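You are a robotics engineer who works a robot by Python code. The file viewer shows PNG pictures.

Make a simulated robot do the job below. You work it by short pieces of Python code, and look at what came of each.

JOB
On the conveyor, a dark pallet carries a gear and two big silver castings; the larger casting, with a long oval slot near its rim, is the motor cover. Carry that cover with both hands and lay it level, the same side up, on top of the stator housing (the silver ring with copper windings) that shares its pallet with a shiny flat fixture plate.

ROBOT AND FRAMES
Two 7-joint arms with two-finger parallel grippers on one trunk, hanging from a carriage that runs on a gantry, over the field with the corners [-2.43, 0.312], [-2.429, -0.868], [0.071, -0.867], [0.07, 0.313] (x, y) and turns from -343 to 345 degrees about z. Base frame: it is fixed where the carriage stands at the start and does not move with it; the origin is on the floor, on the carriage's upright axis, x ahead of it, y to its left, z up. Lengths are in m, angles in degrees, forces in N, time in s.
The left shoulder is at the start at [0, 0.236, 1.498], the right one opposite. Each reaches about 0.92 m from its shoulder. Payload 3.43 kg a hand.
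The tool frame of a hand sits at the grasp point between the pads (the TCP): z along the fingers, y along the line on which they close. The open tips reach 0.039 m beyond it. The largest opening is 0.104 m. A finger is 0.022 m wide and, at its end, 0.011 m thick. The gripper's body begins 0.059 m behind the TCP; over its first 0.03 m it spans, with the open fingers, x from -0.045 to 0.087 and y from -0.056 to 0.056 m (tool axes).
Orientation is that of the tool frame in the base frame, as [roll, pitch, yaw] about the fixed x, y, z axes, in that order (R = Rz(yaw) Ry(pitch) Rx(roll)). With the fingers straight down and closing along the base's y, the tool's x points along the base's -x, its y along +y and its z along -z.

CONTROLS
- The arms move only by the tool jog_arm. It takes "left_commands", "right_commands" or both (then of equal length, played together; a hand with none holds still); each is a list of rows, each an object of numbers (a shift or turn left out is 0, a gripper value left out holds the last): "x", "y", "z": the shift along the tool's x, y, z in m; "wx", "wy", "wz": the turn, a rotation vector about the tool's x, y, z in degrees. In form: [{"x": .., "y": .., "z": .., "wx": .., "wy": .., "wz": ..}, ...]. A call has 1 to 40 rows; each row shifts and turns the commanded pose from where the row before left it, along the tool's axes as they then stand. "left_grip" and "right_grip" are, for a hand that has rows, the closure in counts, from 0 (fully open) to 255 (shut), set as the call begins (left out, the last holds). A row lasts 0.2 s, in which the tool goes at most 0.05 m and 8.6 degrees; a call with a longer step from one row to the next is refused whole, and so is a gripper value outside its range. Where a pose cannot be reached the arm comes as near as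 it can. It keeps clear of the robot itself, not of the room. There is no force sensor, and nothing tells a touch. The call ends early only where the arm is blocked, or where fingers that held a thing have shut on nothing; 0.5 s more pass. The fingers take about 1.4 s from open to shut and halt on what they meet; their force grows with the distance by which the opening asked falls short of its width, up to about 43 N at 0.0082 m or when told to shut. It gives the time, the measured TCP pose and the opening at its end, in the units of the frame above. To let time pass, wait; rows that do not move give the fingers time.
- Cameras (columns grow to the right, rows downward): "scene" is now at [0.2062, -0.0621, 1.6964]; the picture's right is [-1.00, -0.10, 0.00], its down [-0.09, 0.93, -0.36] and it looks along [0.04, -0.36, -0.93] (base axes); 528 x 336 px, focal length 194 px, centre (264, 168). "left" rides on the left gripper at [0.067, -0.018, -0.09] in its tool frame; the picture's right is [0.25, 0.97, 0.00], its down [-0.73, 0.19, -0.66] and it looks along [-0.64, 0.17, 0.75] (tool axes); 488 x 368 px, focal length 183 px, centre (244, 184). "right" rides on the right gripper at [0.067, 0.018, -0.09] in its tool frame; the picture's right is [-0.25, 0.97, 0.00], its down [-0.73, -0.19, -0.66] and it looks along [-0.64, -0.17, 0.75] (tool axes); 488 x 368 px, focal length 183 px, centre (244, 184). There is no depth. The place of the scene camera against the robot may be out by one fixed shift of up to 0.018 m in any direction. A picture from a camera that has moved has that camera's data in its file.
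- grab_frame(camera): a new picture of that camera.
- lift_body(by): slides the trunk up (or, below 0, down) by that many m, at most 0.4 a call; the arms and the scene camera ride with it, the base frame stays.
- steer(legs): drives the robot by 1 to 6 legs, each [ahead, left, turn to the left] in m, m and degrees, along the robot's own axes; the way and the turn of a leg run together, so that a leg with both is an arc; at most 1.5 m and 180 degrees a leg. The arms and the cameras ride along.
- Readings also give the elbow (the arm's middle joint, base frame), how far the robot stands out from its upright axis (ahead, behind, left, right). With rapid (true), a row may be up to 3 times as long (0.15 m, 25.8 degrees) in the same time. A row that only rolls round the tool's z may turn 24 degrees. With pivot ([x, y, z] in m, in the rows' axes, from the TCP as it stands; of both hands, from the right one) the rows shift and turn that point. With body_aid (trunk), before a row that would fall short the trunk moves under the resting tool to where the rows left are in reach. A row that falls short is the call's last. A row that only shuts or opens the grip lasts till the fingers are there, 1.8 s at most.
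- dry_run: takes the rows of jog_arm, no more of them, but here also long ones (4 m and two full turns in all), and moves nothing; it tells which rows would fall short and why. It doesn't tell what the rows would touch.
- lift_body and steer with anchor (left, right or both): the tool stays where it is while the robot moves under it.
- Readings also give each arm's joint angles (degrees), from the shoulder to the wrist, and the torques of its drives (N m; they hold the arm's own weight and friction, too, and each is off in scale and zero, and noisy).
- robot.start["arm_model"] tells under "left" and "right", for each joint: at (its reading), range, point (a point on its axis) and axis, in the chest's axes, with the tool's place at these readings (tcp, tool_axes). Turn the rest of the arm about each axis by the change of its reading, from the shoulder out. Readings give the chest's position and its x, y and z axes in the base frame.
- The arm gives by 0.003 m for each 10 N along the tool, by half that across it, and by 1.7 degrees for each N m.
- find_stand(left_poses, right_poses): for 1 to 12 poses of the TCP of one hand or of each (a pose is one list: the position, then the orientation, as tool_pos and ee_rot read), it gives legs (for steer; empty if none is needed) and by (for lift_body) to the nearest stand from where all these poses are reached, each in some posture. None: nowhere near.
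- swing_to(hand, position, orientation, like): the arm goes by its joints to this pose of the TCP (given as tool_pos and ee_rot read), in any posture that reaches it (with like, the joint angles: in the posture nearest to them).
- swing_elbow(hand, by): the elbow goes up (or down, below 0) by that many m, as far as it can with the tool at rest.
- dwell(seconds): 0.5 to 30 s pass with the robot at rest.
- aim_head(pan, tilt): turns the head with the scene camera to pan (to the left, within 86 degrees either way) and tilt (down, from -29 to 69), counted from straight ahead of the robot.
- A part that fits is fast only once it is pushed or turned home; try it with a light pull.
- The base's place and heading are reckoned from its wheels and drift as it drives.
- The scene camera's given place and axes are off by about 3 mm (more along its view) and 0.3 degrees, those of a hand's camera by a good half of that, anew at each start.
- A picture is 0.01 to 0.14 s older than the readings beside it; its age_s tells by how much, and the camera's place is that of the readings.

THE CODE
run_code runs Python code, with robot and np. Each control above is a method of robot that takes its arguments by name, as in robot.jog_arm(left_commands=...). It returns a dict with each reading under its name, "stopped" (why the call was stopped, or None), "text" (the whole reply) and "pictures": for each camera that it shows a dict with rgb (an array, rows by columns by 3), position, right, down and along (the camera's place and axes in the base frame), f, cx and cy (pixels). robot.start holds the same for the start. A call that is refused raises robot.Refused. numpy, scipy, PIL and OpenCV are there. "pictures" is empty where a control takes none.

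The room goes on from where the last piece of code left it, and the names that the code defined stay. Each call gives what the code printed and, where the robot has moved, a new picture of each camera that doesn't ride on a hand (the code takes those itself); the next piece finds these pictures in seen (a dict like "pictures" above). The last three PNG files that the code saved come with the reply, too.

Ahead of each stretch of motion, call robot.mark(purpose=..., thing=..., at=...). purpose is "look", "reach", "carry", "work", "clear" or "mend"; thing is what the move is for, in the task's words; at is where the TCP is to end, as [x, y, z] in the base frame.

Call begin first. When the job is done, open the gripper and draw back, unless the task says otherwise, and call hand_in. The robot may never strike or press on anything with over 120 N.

Request:
begin()

```text
The code runs in /workdir/runs/start0.
clock: 0.0
left_tool_pos: [0.6208, 0.3959, 1.2435]
left_ee_rot: [180.0, 0.0, -180.0]
left_finger_gap: 0.1041
left_joint angles: [14.3, 55.6, -4.2, 63.3, 115.7, 153.0, 101.3]
left_joint torques: [-0.74, 23.9, 18.17, 9.57, -0.01, -0.29, -0.43]
left_elbow: [0.2729, 0.305, 1.3357]
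right_tool_pos: [0.3151, -0.4834, 1.2375]
right_ee_rot: [179.9, 0.1, -179.9]
right_finger_gap: 0.1044
right_joint angles: [38.3, -39.1, 92.9, 64.3, 105.8, 163.9, 67.6]
right_joint torques: [0.82, 7.5, 15.64, 9.24, 0.0, -0.16, 0.22]
right_elbow: [0.0412, -0.2686, 1.3078]
trunk travel left (down, up): [-0.511, 0.129]
robot x, y, heading: [0.0017, -0.0013, -0.1]
stands out: [0.676, 0.17, 0.461, 0.55]
chest position: [-0.0009, -0.0003, 1.499]
chest axes: [[1.0, 0.0, 0.0], [0.0, 1.0, 0.0], [0.0, 0.0, 1.0]]
head pan, tilt: [-84.3, 68.8]
at 0 s; pictures: scene
```

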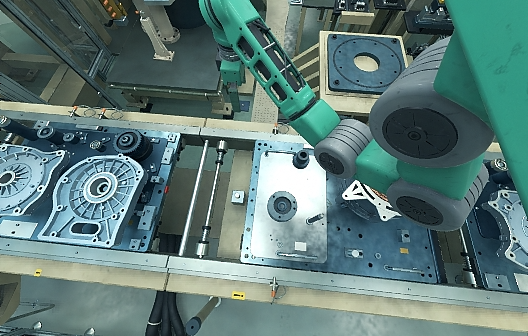

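```python
import json
from PIL import Image
for k,v in robot.start.items():
    if k not in('pictures',): print(k, v)
p=robot.start['pictures']['scene']
print({k:v for k,v in p.items() if k!='rgb'})
def save(p,name,s=3,crop=None):
    im=Image.fromarray(np.asarray(p['rgb']).astype(np.uint8))
    if crop: im=im.crop(crop)
    im=im.resize((im.width*s,im.height*s),Image.BICUBIC); im.save(name)
save(p,'s0.png')
L=robot.grab_frame(camera='left'); R=robot.grab_frame(camera='right')
save(L['pictures']['left'],'l0.png',2);save(R['pictures']['right'],'r0.png',2)
print(L['text'])
```

```text
stopped None
text clock: 0.0
left_tool_pos: [0.6208, 0.3959, 1.2435]
left_ee_rot: [180.0, 0.0, -180.0]
left_finger_gap: 0.1041
left_joint angles: [14.3, 55.6, -4.2, 63.3, 115.7, 153.0, 101.3]
left_joint torques: [-0.74, 23.9, 18.17, 9.57, -0.01, -0.29, -0.43]
left_elbow: [0.2729, 0.305, 1.3357]
right_tool_pos: [0.3151, -0.4834, 1.2375]
right_ee_rot: [179.9, 0.1, -179.9]
right_finger_gap: 0.1044
right_joint angles: [38.3, -39.1, 92.9, 64.3, 105.8, 163.9, 67.6]
right_joint torques: [0.82, 7.5, 15.64, 9.24, 0.0, -0.16, 0.22]
right_elbow: [0.0412, -0.2686, 1.3078]
trunk travel left (down, up): [-0.511, 0.129]
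robot x, y, heading: [0.0017, -0.0013, -0.1]
stands out: [0.676, 0.17, 0.461, 0.55]
chest position: [-0.0009, -0.0003, 1.499]
chest axes: [[1.0, 0.0, 0.0], [0.0, 1.0, 0.0], [0.0, 0.0, 1.0]]
head pan, tilt: [-84.3, 68.8]
clock 0.0
left_tool_pos [0.6208, 0.3959, 1.2435]
left_ee_rot [180.0, 0.0, -180.0]
left_finger_gap 0.1041
left_joint angles [14.3, 55.6, -4.2, 63.3, 115.7, 153.0, 101.3]
left_joint torques [-0.74, 23.9, 18.17, 9.57, -0.01, -0.29, -0.43]
left_elbow [0.2729, 0.305, 1.3357]
right_tool_pos [0.3151, -0.4834, 1.2375]
right_ee_rot [179.9, 0.1, -179.9]
right_finger_gap 0.1044
right_joint angles [38.3, -39.1, 92.9, 64.3, 105.8, 163.9, 67.6]
right_joint torques [0.82, 7.5, 15.64, 9.24, 0.0, -0.16, 0.22]
right_elbow [0.0412, -0.2686, 1.3078]
trunk travel left (down, up) [-0.511, 0.129]
robot x, y, heading [0.0017, -0.0013, -0.1]
stands out [0.676, 0.17, 0.461, 0.55]
chest position [-0.0009, -0.0003, 1.499]
chest axes [[1.0, 0.0, 0.0], [0.0, 1.0, 0.0], [0.0, 0.0, 1.0]]
head pan, tilt [-84.3, 68.8]
arm_model {'left': {'at': [14.32, 55.64, -4.22, 63.28, 115.67, 152.97, 101.35], 'range': [[-107.0, 107.0], [-66.0, 124.0], [-26.0, 95.0], [2.0, 147.0], [-164.0, 164.0], [-164.0, 164.0], [-172.0, 172.0]], 'point': [[0.0, 0.2359, 0.1028], [0.0, 0.2359, 0.0], [0.1293, 0.2689, -0.0913], [0.2745, 0.306, -0.1628], [0.3957, 0.337, -0.1465], [0.6212, 0.3945, -0.0395], [0.6212, 0.3945, -0.1095]], 'axis': [[0.0, 0.0, 1.0], [0.2474, -0.9689, 0.0], [0.2474, -0.9689, 0.0], [0.2474, -0.9689, 0.0], [-0.8803, -0.2248, -0.4178], [-0.849, 0.1703, 0.5001], [-0.0001, 0.0, 1.0]], 'slides': [False, False, False, False, False, False, False], 'tcp': [0.6212, 0.3945, -0.254], 'tool_axes': [[-1.0, 0.0, -0.0001], [0.0, 1.0, 0.0], [0.0001, 0.0, -1.0]]}, 'right': {'at': [38.26, -39.13, 92.86, 64.34, 105.84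, 163.87, 67.58], 'range': [[-107.0, 107.0], [-66.0, 124.0], [-26.0, 95.0], [2.0, 147.0], [-164.0, 164.0], [-164.0, 164.0], [-172.0, 172.0]], 'point': [[0.0, -0.2359, 0.1028], [0.0, -0.2359, 0.0], [-0.0801, -0.1727, -0.1254], [0.0397, -0.2672, -0.1908], [0.137, -0.344, -0.1672], [0.3145, -0.4839, -0.0467], [0.3145, -0.4839, -0.1167]], 'axis': [[0.0, 0.0, -1.0], [-0.6192, -0.7852, 0.0], [-0.6192, -0.7852, 0.0], [-0.6192, -0.7852, 0.0], [0.6929, -0.5463, 0.4706], [0.8007, -0.3304, -0.4996], [0.0006, -0.0001, -1.0]], 'slides': [False, False, False, False, False, False, False], 'tcp': [0.3146, -0.4839, -0.2612], 'tool_axes': [[-1.0, 0.0002, -0.0006], [0.0002, 1.0, -0.0001], [0.0006, -0.0001, -1.0]]}}
{'position': array([ 0.2062, -0.0621,  1.6964]), 'right': array([-0.9951, -0.0991,  0.    ]), 'down': array([-0.0923,  0.9275, -0.3624]), 'along': array([ 0.0359, -0.3606, -0.932 ]), 'f': 193.7, 'cx': 264.0, 'cy': 168.0, 'age_s': 0.015}
taken
at 0 s; pictures: s0.png, l0.png, r0.png
```

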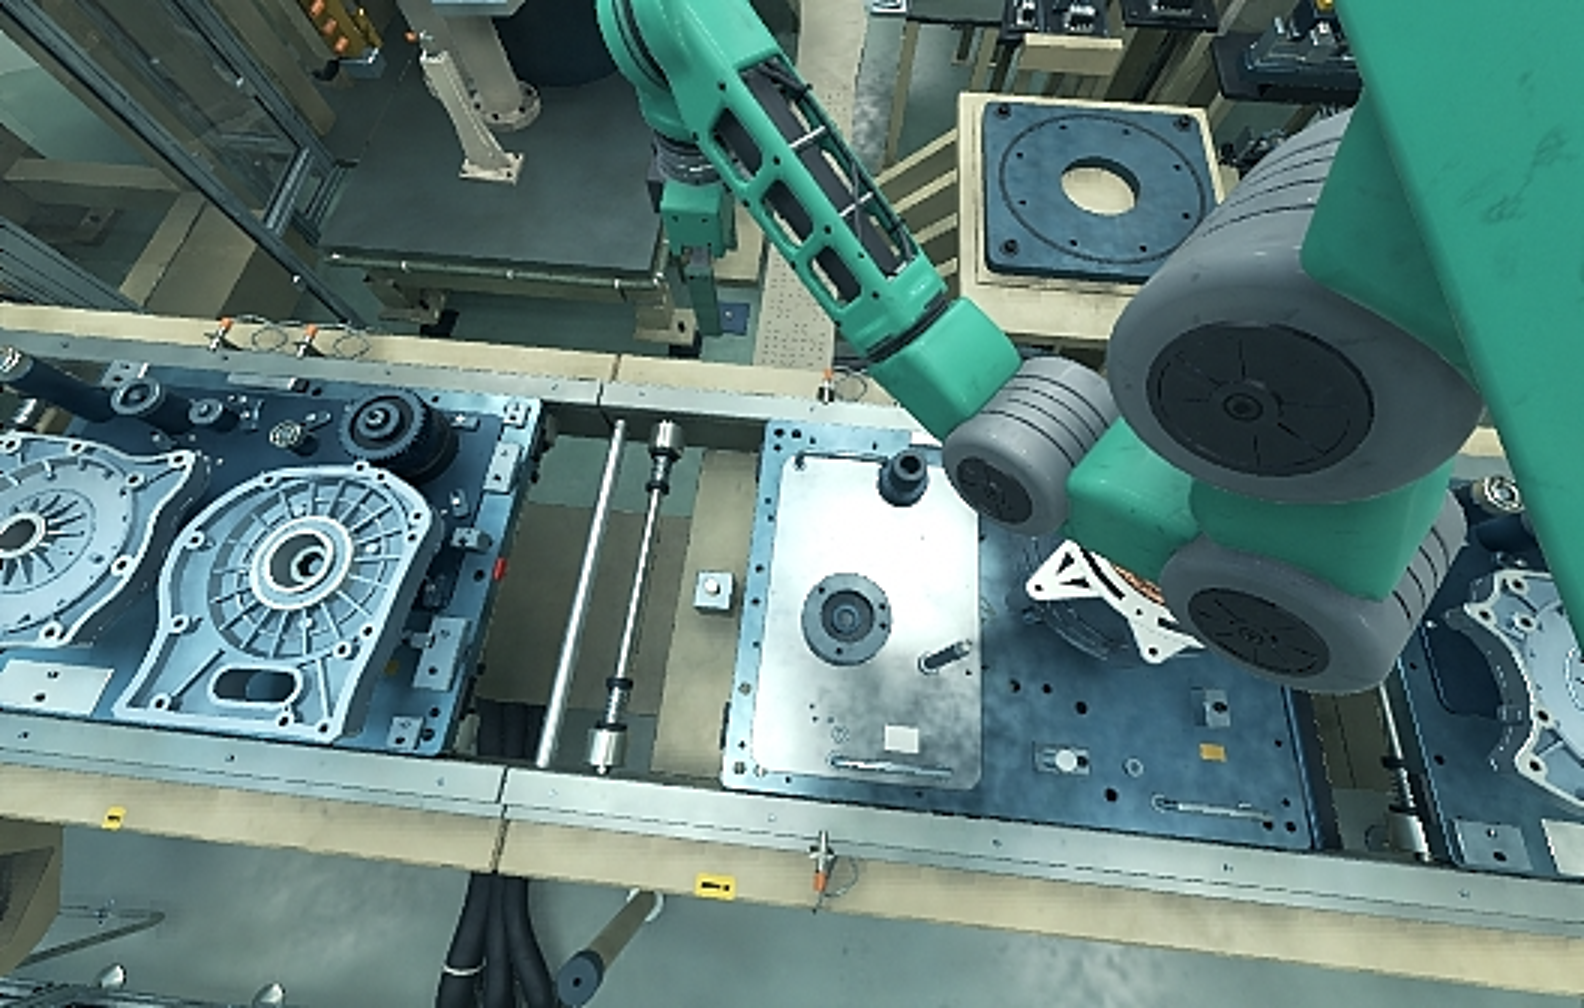

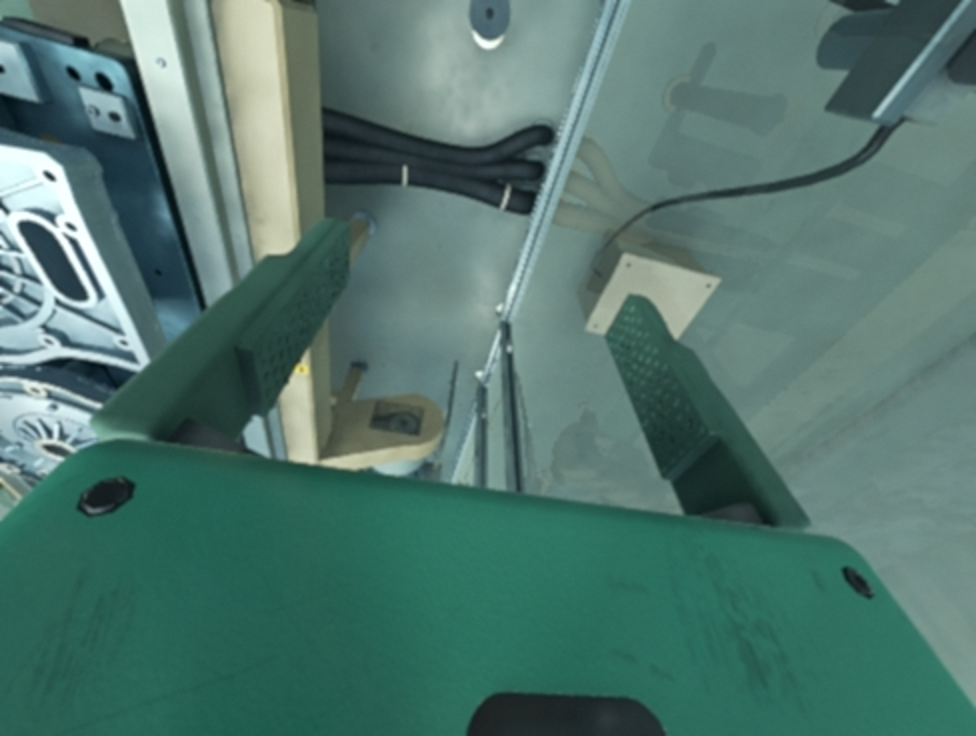

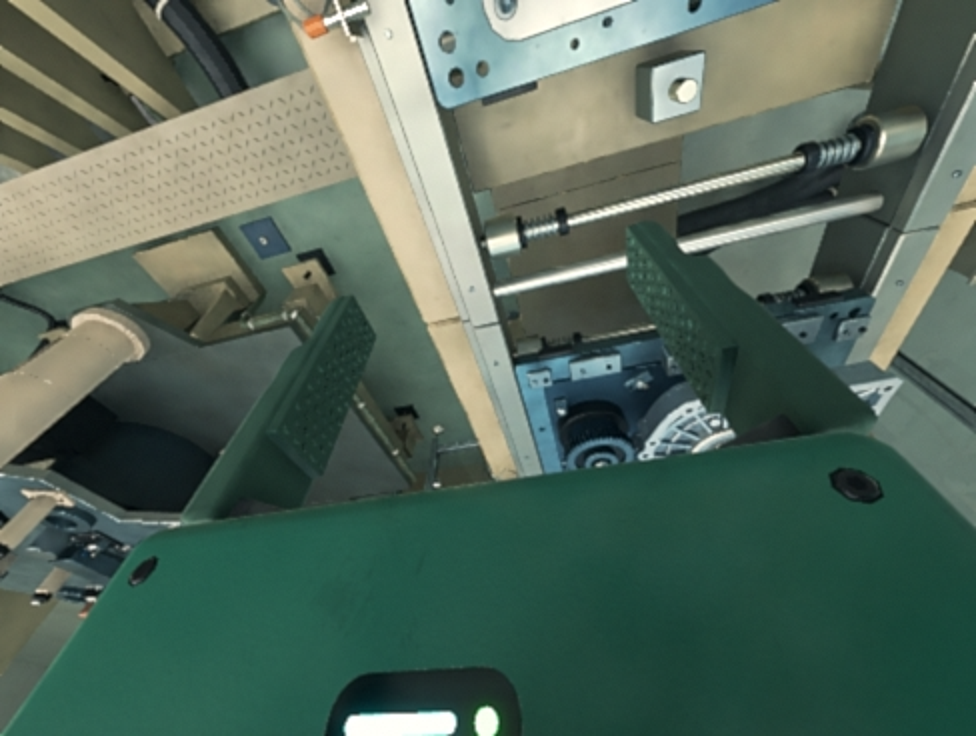

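```python
def ray(p,u,v):
    d=np.array(p['along'])+np.array(p['right'])*(u-p['cx'])/p['f']+np.array(p['down'])*(v-p['cy'])/p['f']
    return np.array(p['position']),d/np.linalg.norm(d)
def onz(p,u,v,z):
    o,d=ray(p,u,v); return o+d*(z-o[2])/d[2]
def tri(obs):
    A=np.zeros((3,3));b=np.zeros(3);rs=[]
    for p,u,v in obs:
        o,d=ray(p,u,v);M=np.eye(3)-np.outer(d,d);A+=M;b+=M@o;rs.append((o,M))
    x=np.linalg.solve(A,b)
    return x,[float(np.linalg.norm(M@(x-o))) for o,M in rs]
def proj(p,X):
    d=np.asarray(X)-p['position']; z=d@p['along']
    return np.stack([p['cx']+p['f']*(d@p['right'])/z,p['cy']+p['f']*(d@p['down'])/z],-1)
np.set_printoptions(precision=4,suppress=True)
S0=robot.start['pictures']['scene'];L0=L['pictures']['left'];R0=R['pictures']['right']
print(tri([(S0,767/3,422/3),(R0,443/2,107/2)]))
print(tri([(S0,712/3,585/3),(R0,684/2,90/2)]))
print(tri([(S0,325/3,727/3),(L0,49/2,176/2)]))
print(tri([(S0,378/3,415/3),(R0,600/2,461/2)]))
save(S0,'s0c.png',6,(0,110,190,270))
save(S0,'s0d.png',6,(300,130,528,300))
```

```text
(array([ 0.2853, -0.5229,  0.864 ]), [0.007593847547244898, 0.007593847547244911])
(array([ 0.3439, -0.2594,  0.8039]), [0.007528285963522216, 0.007528285963522322])
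(array([ 0.755 , -0.0091,  0.9514]), [0.006356755402294263, 0.006356755402294016])
(array([ 0.8393, -0.4197,  0.9507]), [0.01152668761231878, 0.011526687612318927])
at 0 s; pictures: s0c.png, s0d.png
```

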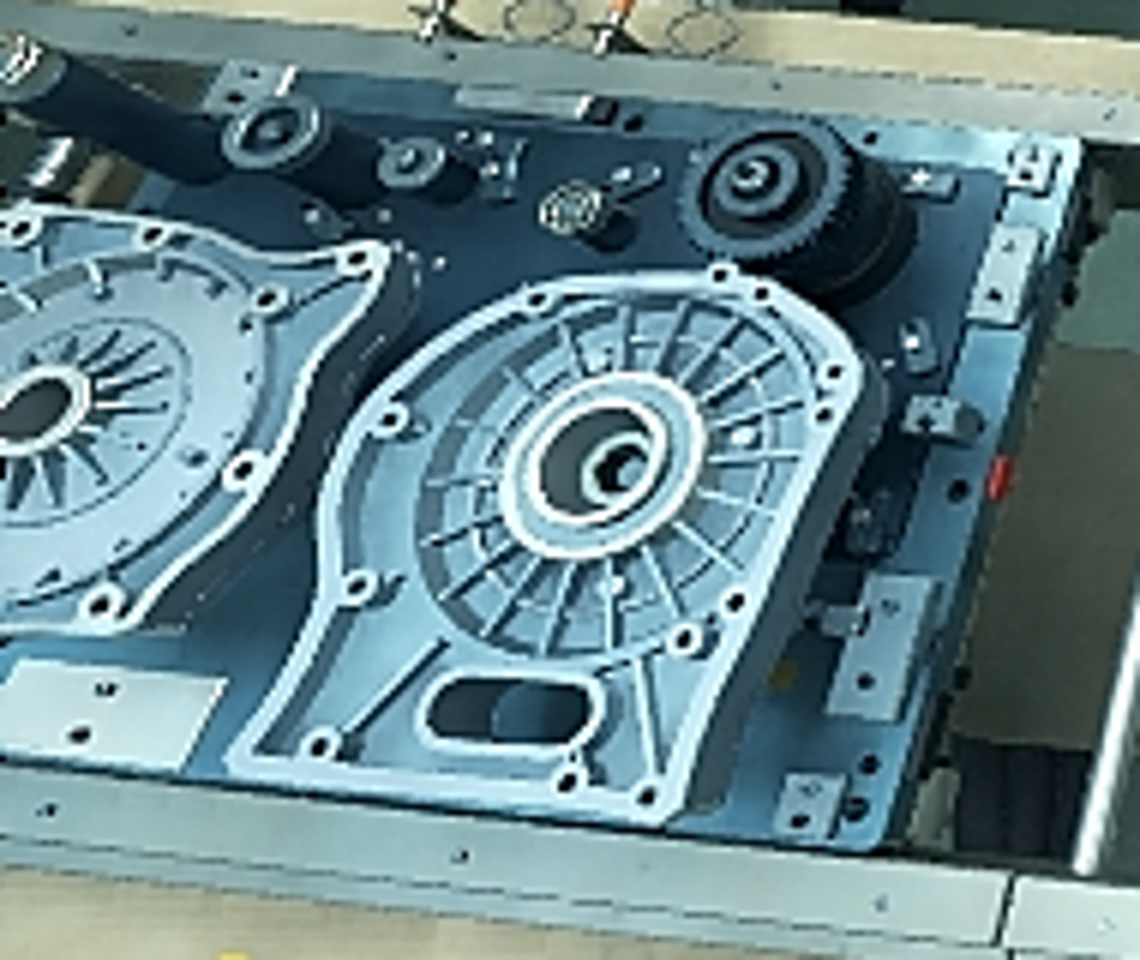

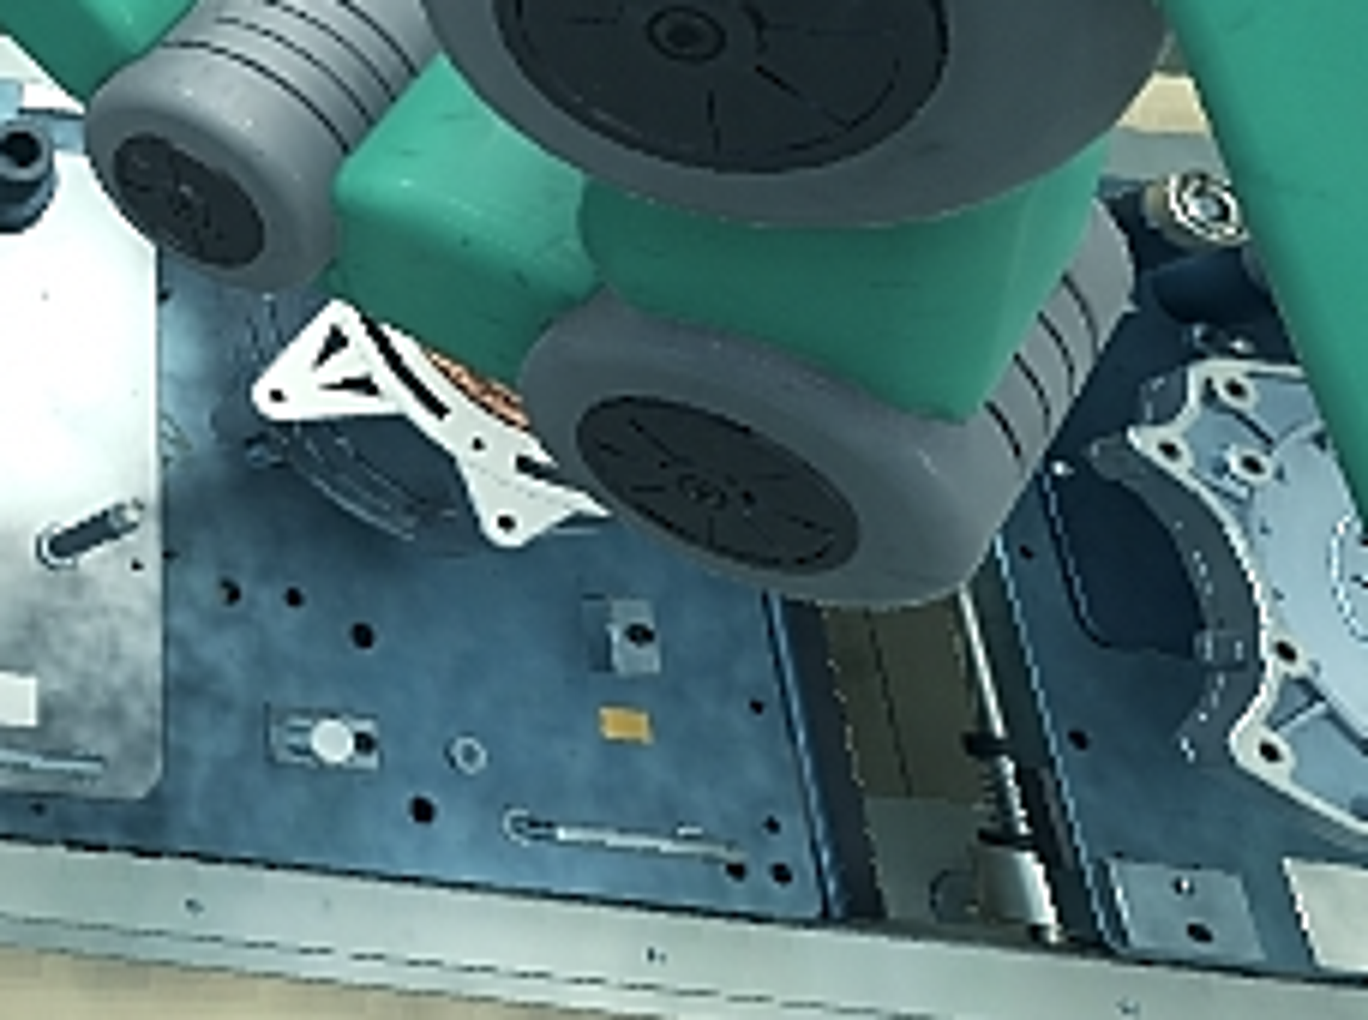

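```python
robot.mark(purpose='look',thing='motor cover',at=[0.6208,0.3959,1.2435])
r=robot.aim_head(pan=0,tilt=50)
print(r['text'])
S1=r['pictures']['scene'] if r['pictures'] else robot.grab_frame(camera='scene')['pictures']['scene']
print({k:v for k,v in S1.items() if k!='rgb'})
save(S1,'s1.png')
```

```text
clock: 2.0
left_tool_pos: [0.6208, 0.3959, 1.2434]
left_ee_rot: [180.0, 0.0, -180.0]
left_finger_gap: 0.1041
left_joint angles: [14.3, 55.6, -4.2, 63.3, 115.7, 153.0, 101.3]
left_joint torques: [-0.69, 23.73, 18.93, 9.51, -0.04, -0.21, -0.29]
left_elbow: [0.2729, 0.305, 1.3357]
right_tool_pos: [0.3151, -0.4834, 1.2375]
right_ee_rot: [179.9, 0.1, -179.9]
right_finger_gap: 0.1044
right_joint angles: [38.3, -39.1, 92.9, 64.3, 105.8, 163.9, 67.6]
right_joint torques: [0.79, 7.52, 15.7, 9.26, 0.01, -0.14, 0.21]
right_elbow: [0.0412, -0.2686, 1.3078]
trunk travel left (down, up): [-0.511, 0.129]
robot x, y, heading: [0.0017, -0.0013, -0.1]
stands out: [0.676, 0.17, 0.461, 0.55]
chest position: [-0.0009, -0.0003, 1.499]
chest axes: [[1.0, 0.0, 0.0], [0.0, 1.0, 0.0], [0.0, 0.0, 1.0]]
head pan, tilt: [0.0, 50.0]
{'position': array([0.2886, 0.    , 1.7214]), 'right': array([-0.0001, -1.    ,  0.    ]), 'down': array([-0.7662,  0.0001, -0.6426]), 'along': array([ 0.6426,  0.    , -0.7662]), 'f': 193.7, 'cx': 264.0, 'cy': 168.0, 'age_s': 0.027}
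at 2 s; pictures: scene, s1.png
```

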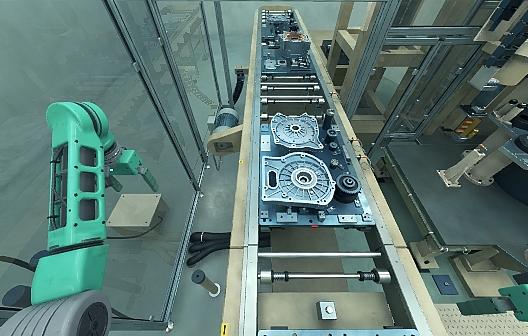

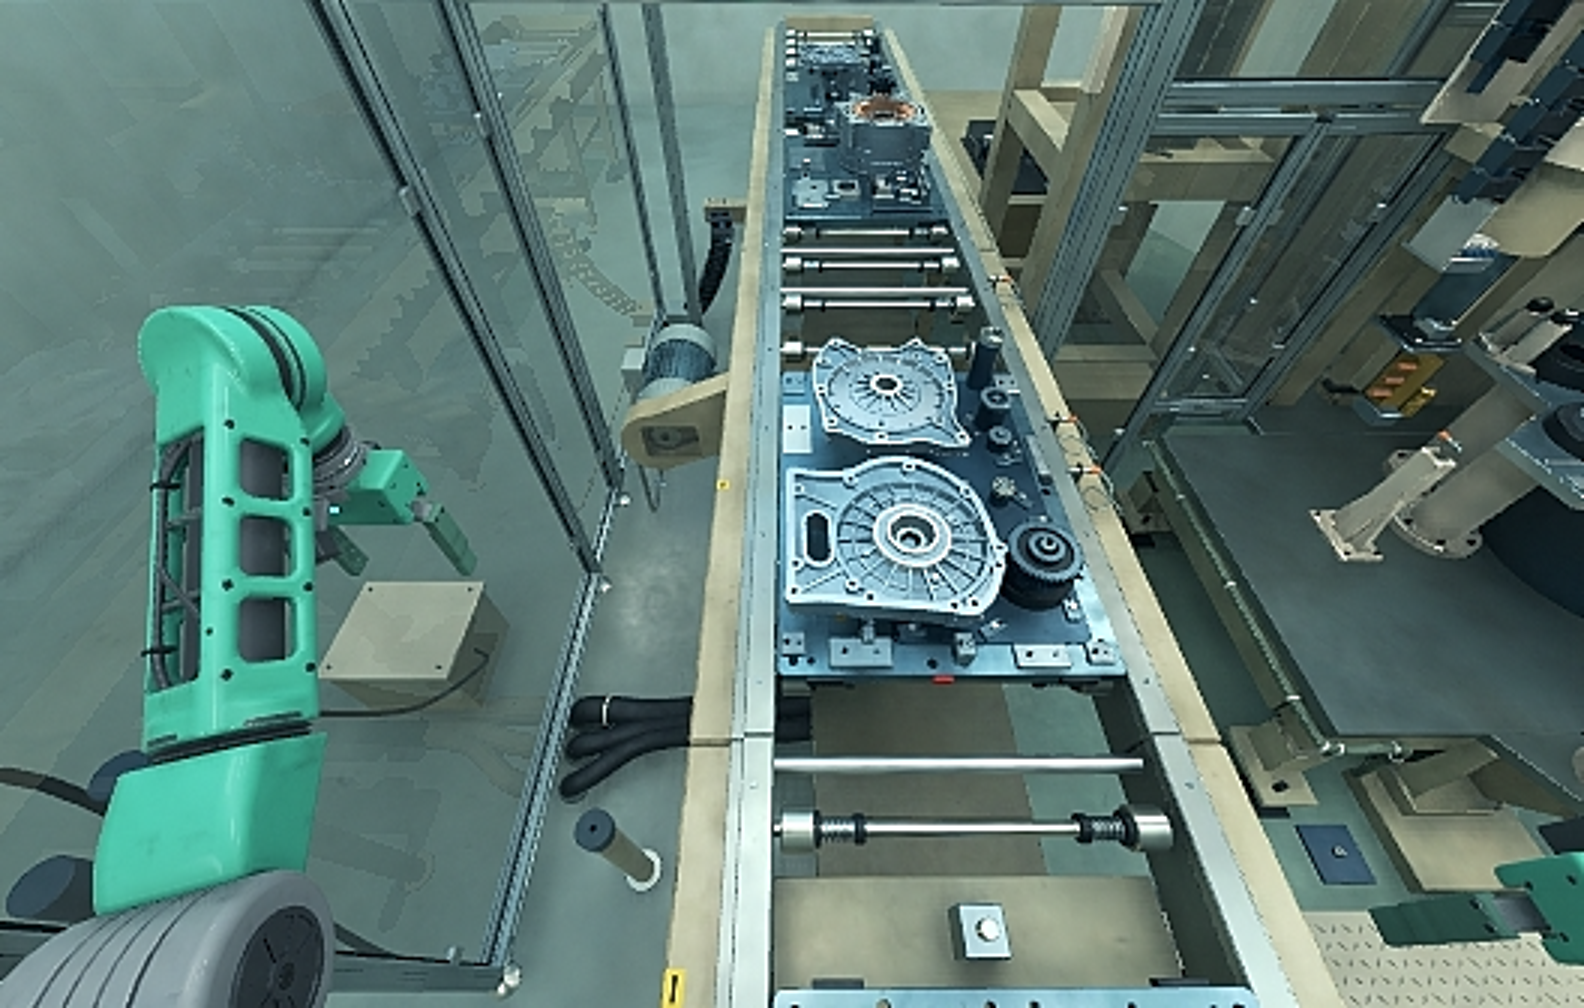

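```python
save(S1,'s1c.png',9,(250,130,380,235))
for n,(u,v) in dict(nl=(796,594),fl=(790,472),hub=(912,536),r=(1001,548),f=(909,465),nr=(975,602),gear=(1049,543)).items():
    print(n,onz(S1,u/3,v/3,0.95))
print(tri([(S0,325/3,727/3),(L0,49/2,176/2),(S1,796/3,594/3)]))
save(L0,'l0c.png',6,(0,0,120,260))
save(R0,'r0c.png',6,(250,130,460,250))
```

```text
nl [ 0.7554 -0.0061  0.95  ]
fl [1.0114 0.0036 0.95  ]
hub [ 0.8664 -0.1987  0.95  ]
r [ 0.842  -0.3405  0.95  ]
f [ 1.029  -0.2148  0.95  ]
nr [ 0.7414 -0.2778  0.95  ]
gear [ 0.852  -0.4215  0.95  ]
(array([ 0.7542, -0.0077,  0.9525]), [0.006756406254989478, 0.006114008634904901, 0.001598261138730184])
at 2 s; pictures: s1c.png, l0c.png, r0c.png
```

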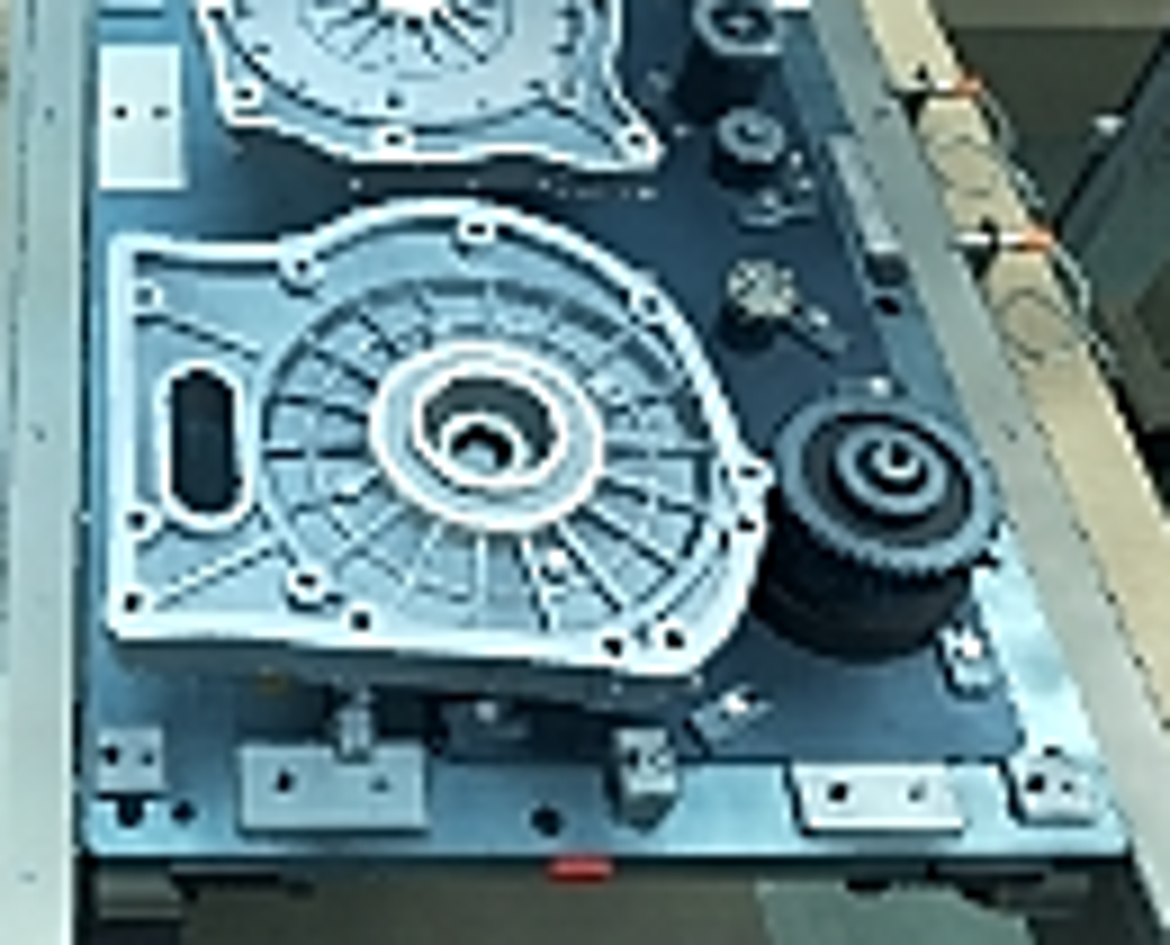

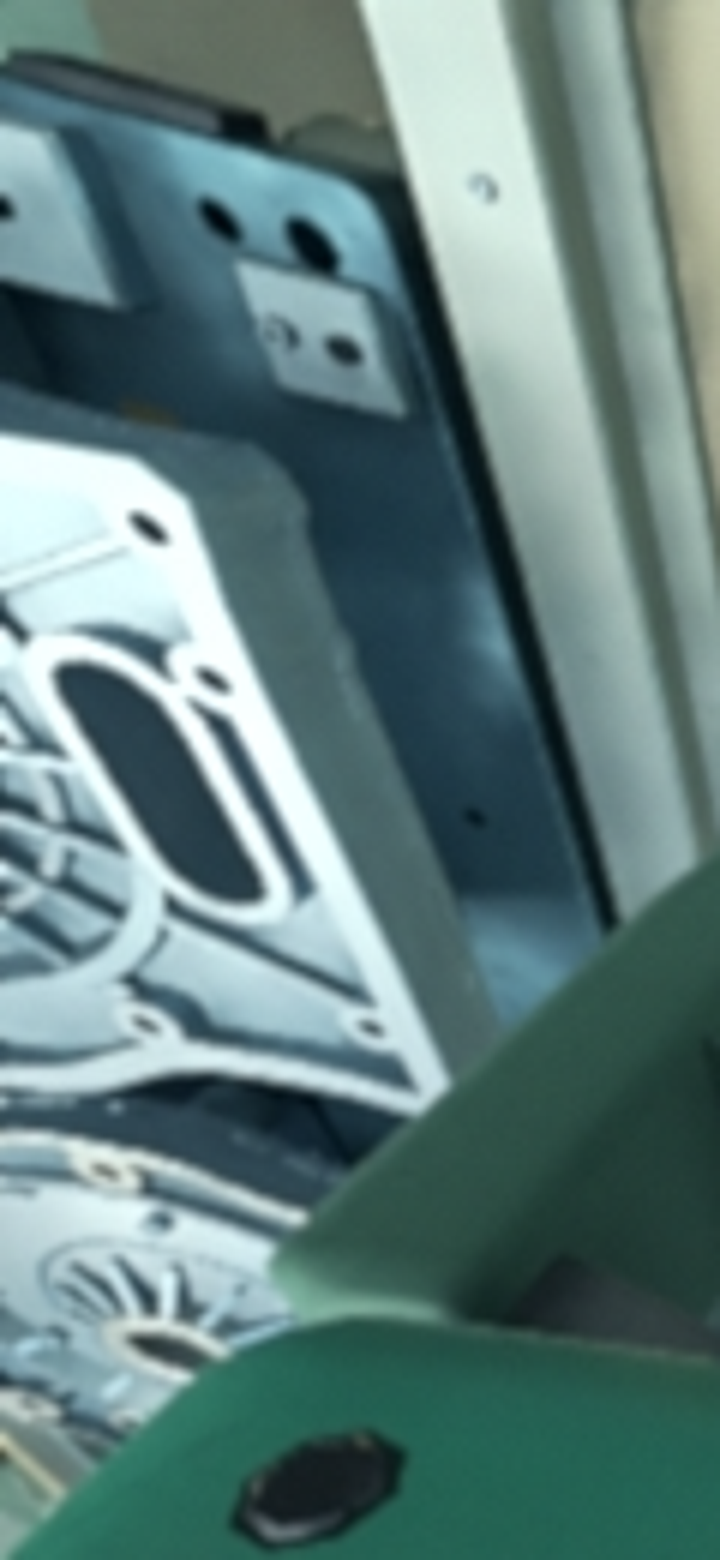

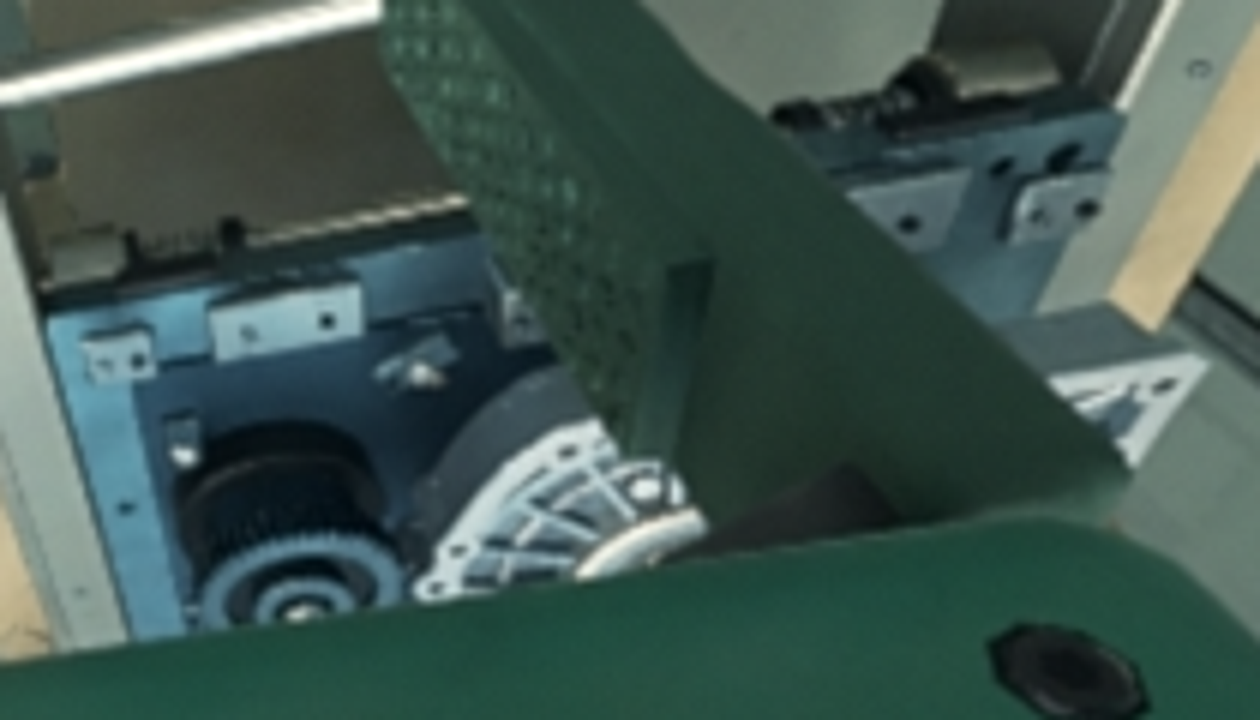

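```python
import cv2
from scipy.spatial.transform import Rotation as Rot
from scipy.optimize import least_squares
def ortho(p,z,xr,yr,res=0.0005,grid=0.05):
    xs=np.arange(xr[1],xr[0],-res); ys=np.arange(yr[1],yr[0],-res)
    X,Y=np.meshgrid(xs,ys,indexing='ij')
    P=np.stack([X,Y,np.full_like(X,z)],-1)
    uv=proj(p,P).astype(np.float32)-0.5
    im=cv2.remap(np.asarray(p['rgb']).astype(np.uint8),uv[...,0],uv[...,1],cv2.INTER_CUBIC)
    if grid:
        ov=im.copy()
        for x in np.arange(np.ceil(xr[0]/grid)*grid,xr[1],grid):
            i=int(round((xr[1]-x)/res)); cv2.line(ov,(0,i),(im.shape[1],i),(255,0,0),1); cv2.putText(ov,'%.2f'%x,(2,i-2),0,0.45,(255,255,0),1);cv2.putText(im,'%.2f'%x,(2,i-2),0,0.45,(255,255,0),1)
        for y in np.arange(np.ceil(yr[0]/grid)*grid,yr[1],grid):
            j=int(round((yr[1]-y)/res)); cv2.line(ov,(j,0),(j,im.shape[0]),(255,0,0),1); cv2.putText(ov,'%.2f'%y,(j+2,12),0,0.45,(255,255,0),1);cv2.putText(im,'%.2f'%y,(j+2,12),0,0.45,(255,255,0),1)
        im=cv2.addWeighted(im,0.6,ov,0.4,0)
    return im
a=ortho(S0,0.952,(0.68,1.12),(-0.5,0.05));b=ortho(S1,0.952,(0.68,1.12),(-0.5,0.05))
Image.fromarray(a).save('o0.png');Image.fromarray(b).save('o1.png')
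AM=robot.start['arm_model']
def fk(side,q,full=False):
    m=AM[side];T=np.eye(4);pts=[];axs=[]
    for i in range(7):
        a=np.array(m['axis'][i]);a=a/np.linalg.norm(a);pt=np.array(m['point'][i])
        pts.append(T[:3,:3]@pt+T[:3,3]);axs.append(T[:3,:3]@a)
        Rm=Rot.from_rotvec(a*np.radians(q[i]-m['at'][i])).as_matrix()
        Ti=np.eye(4);Ti[:3,:3]=Rm;Ti[:3,3]=pt-Rm@pt;T=T@Ti
    pos=T[:3,:3]@np.array(m['tcp'])+T[:3,3];Rm=T[:3,:3]@np.array(m['tool_axes']).T
    return (pos,Rm,np.array(pts),np.array(axs)) if full else (pos,Rm)
def ik(side,pos,Rm,chest,q0):
    rg=np.array(AM[side]['range'])
    def f(q):
        p,r=fk(side,q)
        return np.r_[(p+chest-pos)*1000,Rot.from_matrix(r@Rm.T).as_rotvec()*300,(q-q0)*0.003]
    s=least_squares(f,np.clip(q0,rg[:,0]+.1,rg[:,1]-.1),bounds=(rg[:,0],rg[:,1]))
    return s.x,np.linalg.norm(s.fun[:6])
best=max(((np.linalg.norm(fk('left',[0,50,a,b,0,0,0],True)[2][5]-[0,.2359,0]),a,b) for a in range(-26,40,2) for b in range(2,40,2)));print(best)
def Rtool(head,tilt):
    # fingers lean by tilt from straight down toward heading 'head'; camera (tool +x) on the upper/front side
    h=np.radians(head);t=np.radians(tilt);d=np.array([np.cos(h),np.sin(h),0]);up=np.array([0,0,1.])
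    z=d*np.sin(t)-up*np.cos(t);x=d*np.cos(t)+up*np.sin(t)
    return np.stack([x,np.cross(z,x),z],1)
def eul(Rm): return Rot.from_matrix(Rm).as_euler('xyz',degrees=True)
for t in (0,20,30,35,40,45,50,60):
    try:
        r=robot.find_stand(left_poses=[[0.86,-0.02,0.955,*eul(Rtool(0,t))]],right_poses=[[0.87,-0.325,0.955,*eul(Rtool(10,t))]])
        print(t,r['text'])
    except robot.Refused as e: print(t,e)
```

```text
(np.float64(0.7061902896602785), -12, 18)
0 legs: None
by: None
20 legs: None
by: None
30 legs: None
by: None
35 legs: None
by: None
40 legs: [[0.0701, -0.1502, 0.0]]
by: -0.4
45 legs: [[0.0701, -0.1502, 0.0]]
by: -0.4
50 legs: [[0.0701, -0.1502, 0.0]]
by: -0.4
60 legs: [[0.0701, -0.1502, 0.0]]
by: -0.4
at 2 s; pictures: scene, o0.png, o1.png
```

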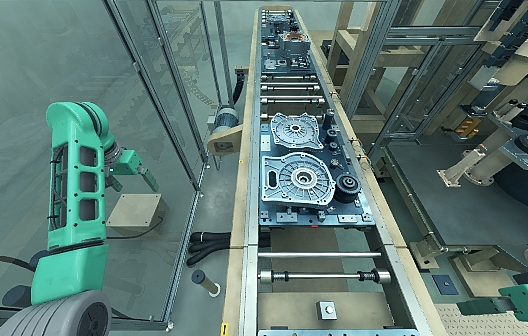

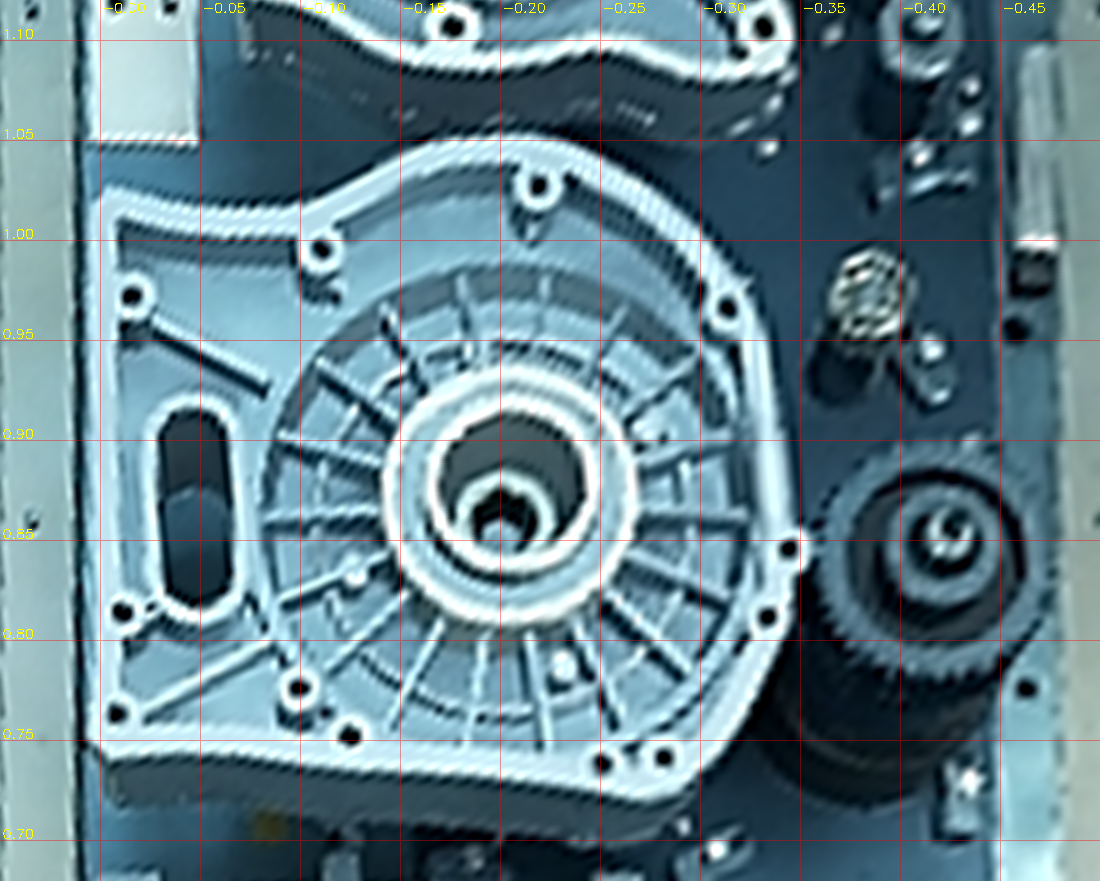

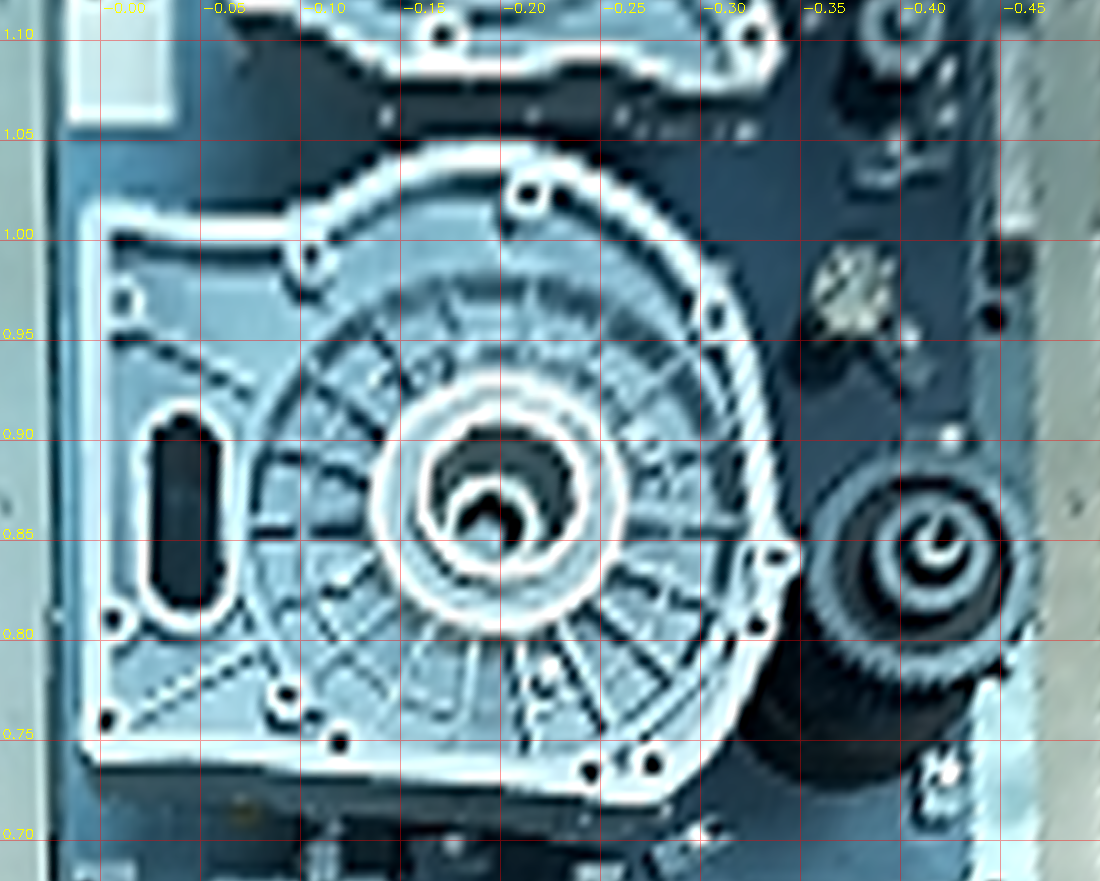

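```python
rng=np.random.default_rng(0)
def allik(side,pos,Rm,chest,n=14):
    rg=np.array(AM[side]['range']);out=[]
    for i in range(n):
        q0=np.r_[0,60,0,40,rng.uniform(-160,160,3)]
        q,e=ik(side,np.array(pos),Rm,np.array(chest),q0);out.append((e,q))
    out.sort(key=lambda a:a[0]);res=[]
    for e,q in out:
        if e<out[0][0]+1 and all(np.abs(q-r[1])[4:].max()>30 for r in res): res.append((e,q))
    return res
for cz in (1.35,1.28,1.22):
  for t in (45,50,55):
    print('cz',cz,'t',t)
    for side,pos,h in (('left',[0.865,-0.01,0.95],0),('right',[0.905,-0.325,0.955],12),('right',[0.865,-0.25,0.955],0)):
        for e,q in allik(side,pos,Rtool(h,t),[0.07,-0.17,cz],6): print('  ',side,pos,round(e,1),q.round(0))
print(onz(S0,1030/3,588/3,1.0),onz(S0,1152/3,651/3,1.0))
```

```text
cz 1.35 t 45
   left [0.865, -0.01, 0.95] 0.0 [  -7.   55.   -7.   37.    5.  -47. -157.]
   left [0.865, -0.01, 0.95] 0.0 [ -7.  55.  -7.  37. 160.  46.  -2.]
   right [0.905, -0.325, 0.955] 23.4 [ -4.  71. -13.  17.  21. -34. 172.]
   right [0.865, -0.25, 0.955] 0.0 [ -14.   66.  -11.   23.   -6.  -41. -146.]
   right [0.865, -0.25, 0.955] 0.0 [-14.  72. -12.  12. 152.  35.  18.]
cz 1.35 t 50
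   left [0.865, -0.01, 0.95] 0.0 [  -7.   50.   -6.   42.    2.  -42. -157.]
   right [0.905, -0.325, 0.955] 16.5 [ -4.  69. -13.  19.  21. -29. 169.]
   right [0.865, -0.25, 0.955] 0.0 [-14.  57.  -8.  33. 151.  39.  15.]
cz 1.35 t 55
   left [0.865, -0.01, 0.95] 0.0 [  -7.   47.   -6.   45.   -2.  -36. -157.]
   right [0.905, -0.325, 0.955] 11.8 [ -4.  68. -13.  19.  26. -22. 162.]
   right [0.905, -0.325, 0.955] 11.9 [  -4.   68.  -13.   17. -164.   22.  -31.]
   right [0.865, -0.25, 0.955] 0.0 [-14.  82. -21.   2. 123.  17.  56.]
   right [0.865, -0.25, 0.955] 0.0 [ -14.   52.   18.    2.  -28.  -24. -134.]
cz 1.28 t 45
   left [0.865, -0.01, 0.95] 0.0 [ -7.  48.   3.  45. 158.  60.  -8.]
   right [0.905, -0.325, 0.955] 8.8 [ -4.  82. -13.   7.  22. -36. 172.]
   right [0.865, -0.25, 0.955] 0.0 [-14.  55.  -2.  41. 152.  59.   2.]
   right [0.865, -0.25, 0.955] 0.0 [ -14.   52.    7.   34.    3.  -57. -147.]
cz 1.28 t 50
   left [0.865, -0.01, 0.95] 0.0 [  -7.   44.    3.   49.    7.  -55. -156.]
   left [0.865, -0.01, 0.95] 0.0 [ -7.  48.  -5.  55. 158.  56.  -6.]
   right [0.905, -0.325, 0.955] 0.0 [ -4.  68.   5.   5.  21. -33. 172.]
   right [0.865, -0.25, 0.955] 0.0 [-14.  51.  -3.  47. 151.  54.   5.]
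   right [0.865, -0.25, 0.955] 0.0 [ -14.   46.   10.   37.   -1.  -53. -146.]
cz 1.28 t 55
   left [0.865, -0.01, 0.95] 0.0 [ -7.  44.  -5.  57. 159.  49.  -3.]
   right [0.905, -0.325, 0.955] 0.0 [  -4.   88.  -20.    2. -160.   19.  -33.]
   right [0.905, -0.325, 0.955] 0.0 [ -4.  59.  17.   2.  24. -28. 167.]
   right [0.865, -0.25, 0.955] 0.0 [-14.  43.   9.  42. 150.  48.   9.]
   right [0.865, -0.25, 0.955] 0.0 [ -14.   47.   -1.   49.   -5.  -49. -146.]
cz 1.22 t 45
   left [0.865, -0.01, 0.95] 0.0 [  -7.   50.    2.   53.   14.  -70. -153.]
   left [0.865, -0.01, 0.95] 0.0 [ -7.  49.   3.  52. 155.  70. -12.]
   right [0.905, -0.325, 0.955] 6.6 [  -4.   69.  -13.   40.   22.  -61. -172.]
   right [0.905, -0.325, 0.955] 7.4 [ -4.  96. -21.   2.  23. -37. 172.]
   right [0.865, -0.25, 0.955] 0.0 [-14.  53.   4.  44. 150.  68.  -3.]
   right [0.865, -0.25, 0.955] 0.0 [ -14.   55.   -0.   47.    8.  -69. -145.]
cz 1.22 t 50
   left [0.865, -0.01, 0.95] 0.0 [  -7.   44.    8.   53.   11.  -64. -154.]
   left [0.865, -0.01, 0.95] 0.0 [ -7.  47.   0.  58. 156.  65. -10.]
   right [0.905, -0.325, 0.955] 10.5 [  -5.   64.  -13.   48.   21.  -58. -172.]
   right [0.865, -0.25, 0.955] 0.0 [-14.  50.   2.  51. 150.  64.  -1.]
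cz 1.22 t 55
   left [0.865, -0.01, 0.95] 0.0 [  -7.   42.    3.   60.    8.  -59. -155.]
   left [0.865, -0.01, 0.95] 0.0 [ -7.  44.  -0.  62. 157.  59.  -7.]
   right [0.905, -0.325, 0.955] 4.1 [ -4.  52.  32.   2.  24. -37. 172.]
   right [0.865, -0.25, 0.955] 0.0 [ -14.   46.    4.   53.    0.  -58. -146.]
   right [0.865, -0.25, 0.955] 0.0 [-14.  49.  -3.  57. 149.  59.   2.]
[-0.0662 -0.2511  1.    ] [-0.2046 -0.1896  1.    ]
at 2 s; pictures: none, as the robot has not moved
```

```python
def campose(side,pos,Rm):
    s=1 if side=='right' else -1
    P=R0 if side=='right' else L0
    p0=np.array(robot.start[side+'_tool_pos']);Q0=Rot.from_euler('xyz',robot.start[side+'_ee_rot'],degrees=True).as_matrix()
    D=Rm@Q0.T
    return dict(position=pos+D@(P['position']-p0),right=D@P['right'],down=D@P['down'],along=D@P['along'],f=P['f'],cx=P['cx'],cy=P['cy'])
maskR=np.zeros((368,488),np.uint8)
cv2.fillPoly(maskR,[(np.array([(0,728),(150,530),(180,522),(295,350),(340,295),(360,298),(378,340),(305,505),(740,440),(660,340),(625,270),(630,222),(660,222),(875,420),(976,525),(976,736),(0,736)])/2).astype(np.int32)],1)
def vis(c,P,mask):
    uv=proj(c,P);z=(P-c['position'])@c['along']
    ok=(z>0)&(uv[:,0]>=0)&(uv[:,0]<488)&(uv[:,1]>=0)&(uv[:,1]<368)
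    u=np.clip(uv[:,0],0,487).astype(int);v=np.clip(uv[:,1],0,367).astype(int)
    return ok&(mask[v,u]==0)
P=np.array([[x,y,0.95] for x in (-1.25,-1.1,-0.95) for y in (-0.42,-0.3,-0.15,0)])
res=[]
for pos in ([0.33,-0.48,1.22],[0.4,-0.42,1.22],[0.45,-0.36,1.2],[0.5,-0.3,1.2]):
  for yaw in range(-100,31,10):
    for tilt in (0,5,10,15,20):
        Rm=Rot.from_euler('y',tilt,degrees=True).as_matrix()@Rtool(yaw,0)
        v=vis(campose('right',np.array(pos),Rm),P,maskR).mean()
        if v>0.7:
            q,e=ik('right',np.array(pos),Rm,np.array([0,0,1.499]),np.array([30,-20,80,60,106,160,67-180-yaw.__float__()]))
            print(pos,yaw,tilt,round(v,2),round(e,1),q.round(0))
print(onz(S1,600/3,580/3,0),onz(S1,500/3,980/3,0))
```

```text
[0.33, -0.48, 1.22] 20 20 0.92 37.7 [  31.  -24.   95.   34.   93.  164. -131.]
[0.4, -0.42, 1.22] -60 20 0.75 25.6 [ 21.  -6.  95.  12.  97. 164. -39.]
[0.4, -0.42, 1.22] 20 20 0.83 25.6 [  21.   -6.   95.   12.   97.  164. -119.]
[0.4, -0.42, 1.22] 30 20 0.75 25.6 [  21.   -6.   95.   12.   97.  164. -129.]
[0.45, -0.36, 1.2] 30 20 0.75 0.0 [  13.    0.   92.    6.  101.  164. -119.]
[0.5, -0.3, 1.2] -50 20 0.75 0.0 [  6.  14.  78.   6. 103. 164. -31.]
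[0.5, -0.3, 1.2] 30 20 0.75 0.0 [   6.   14.   78.    6.  103.  164. -111.]
[1.3868 0.669  0.    ] [0.3086 0.6693 0.    ]
at 2 s; pictures: none, as the robot has not moved
```

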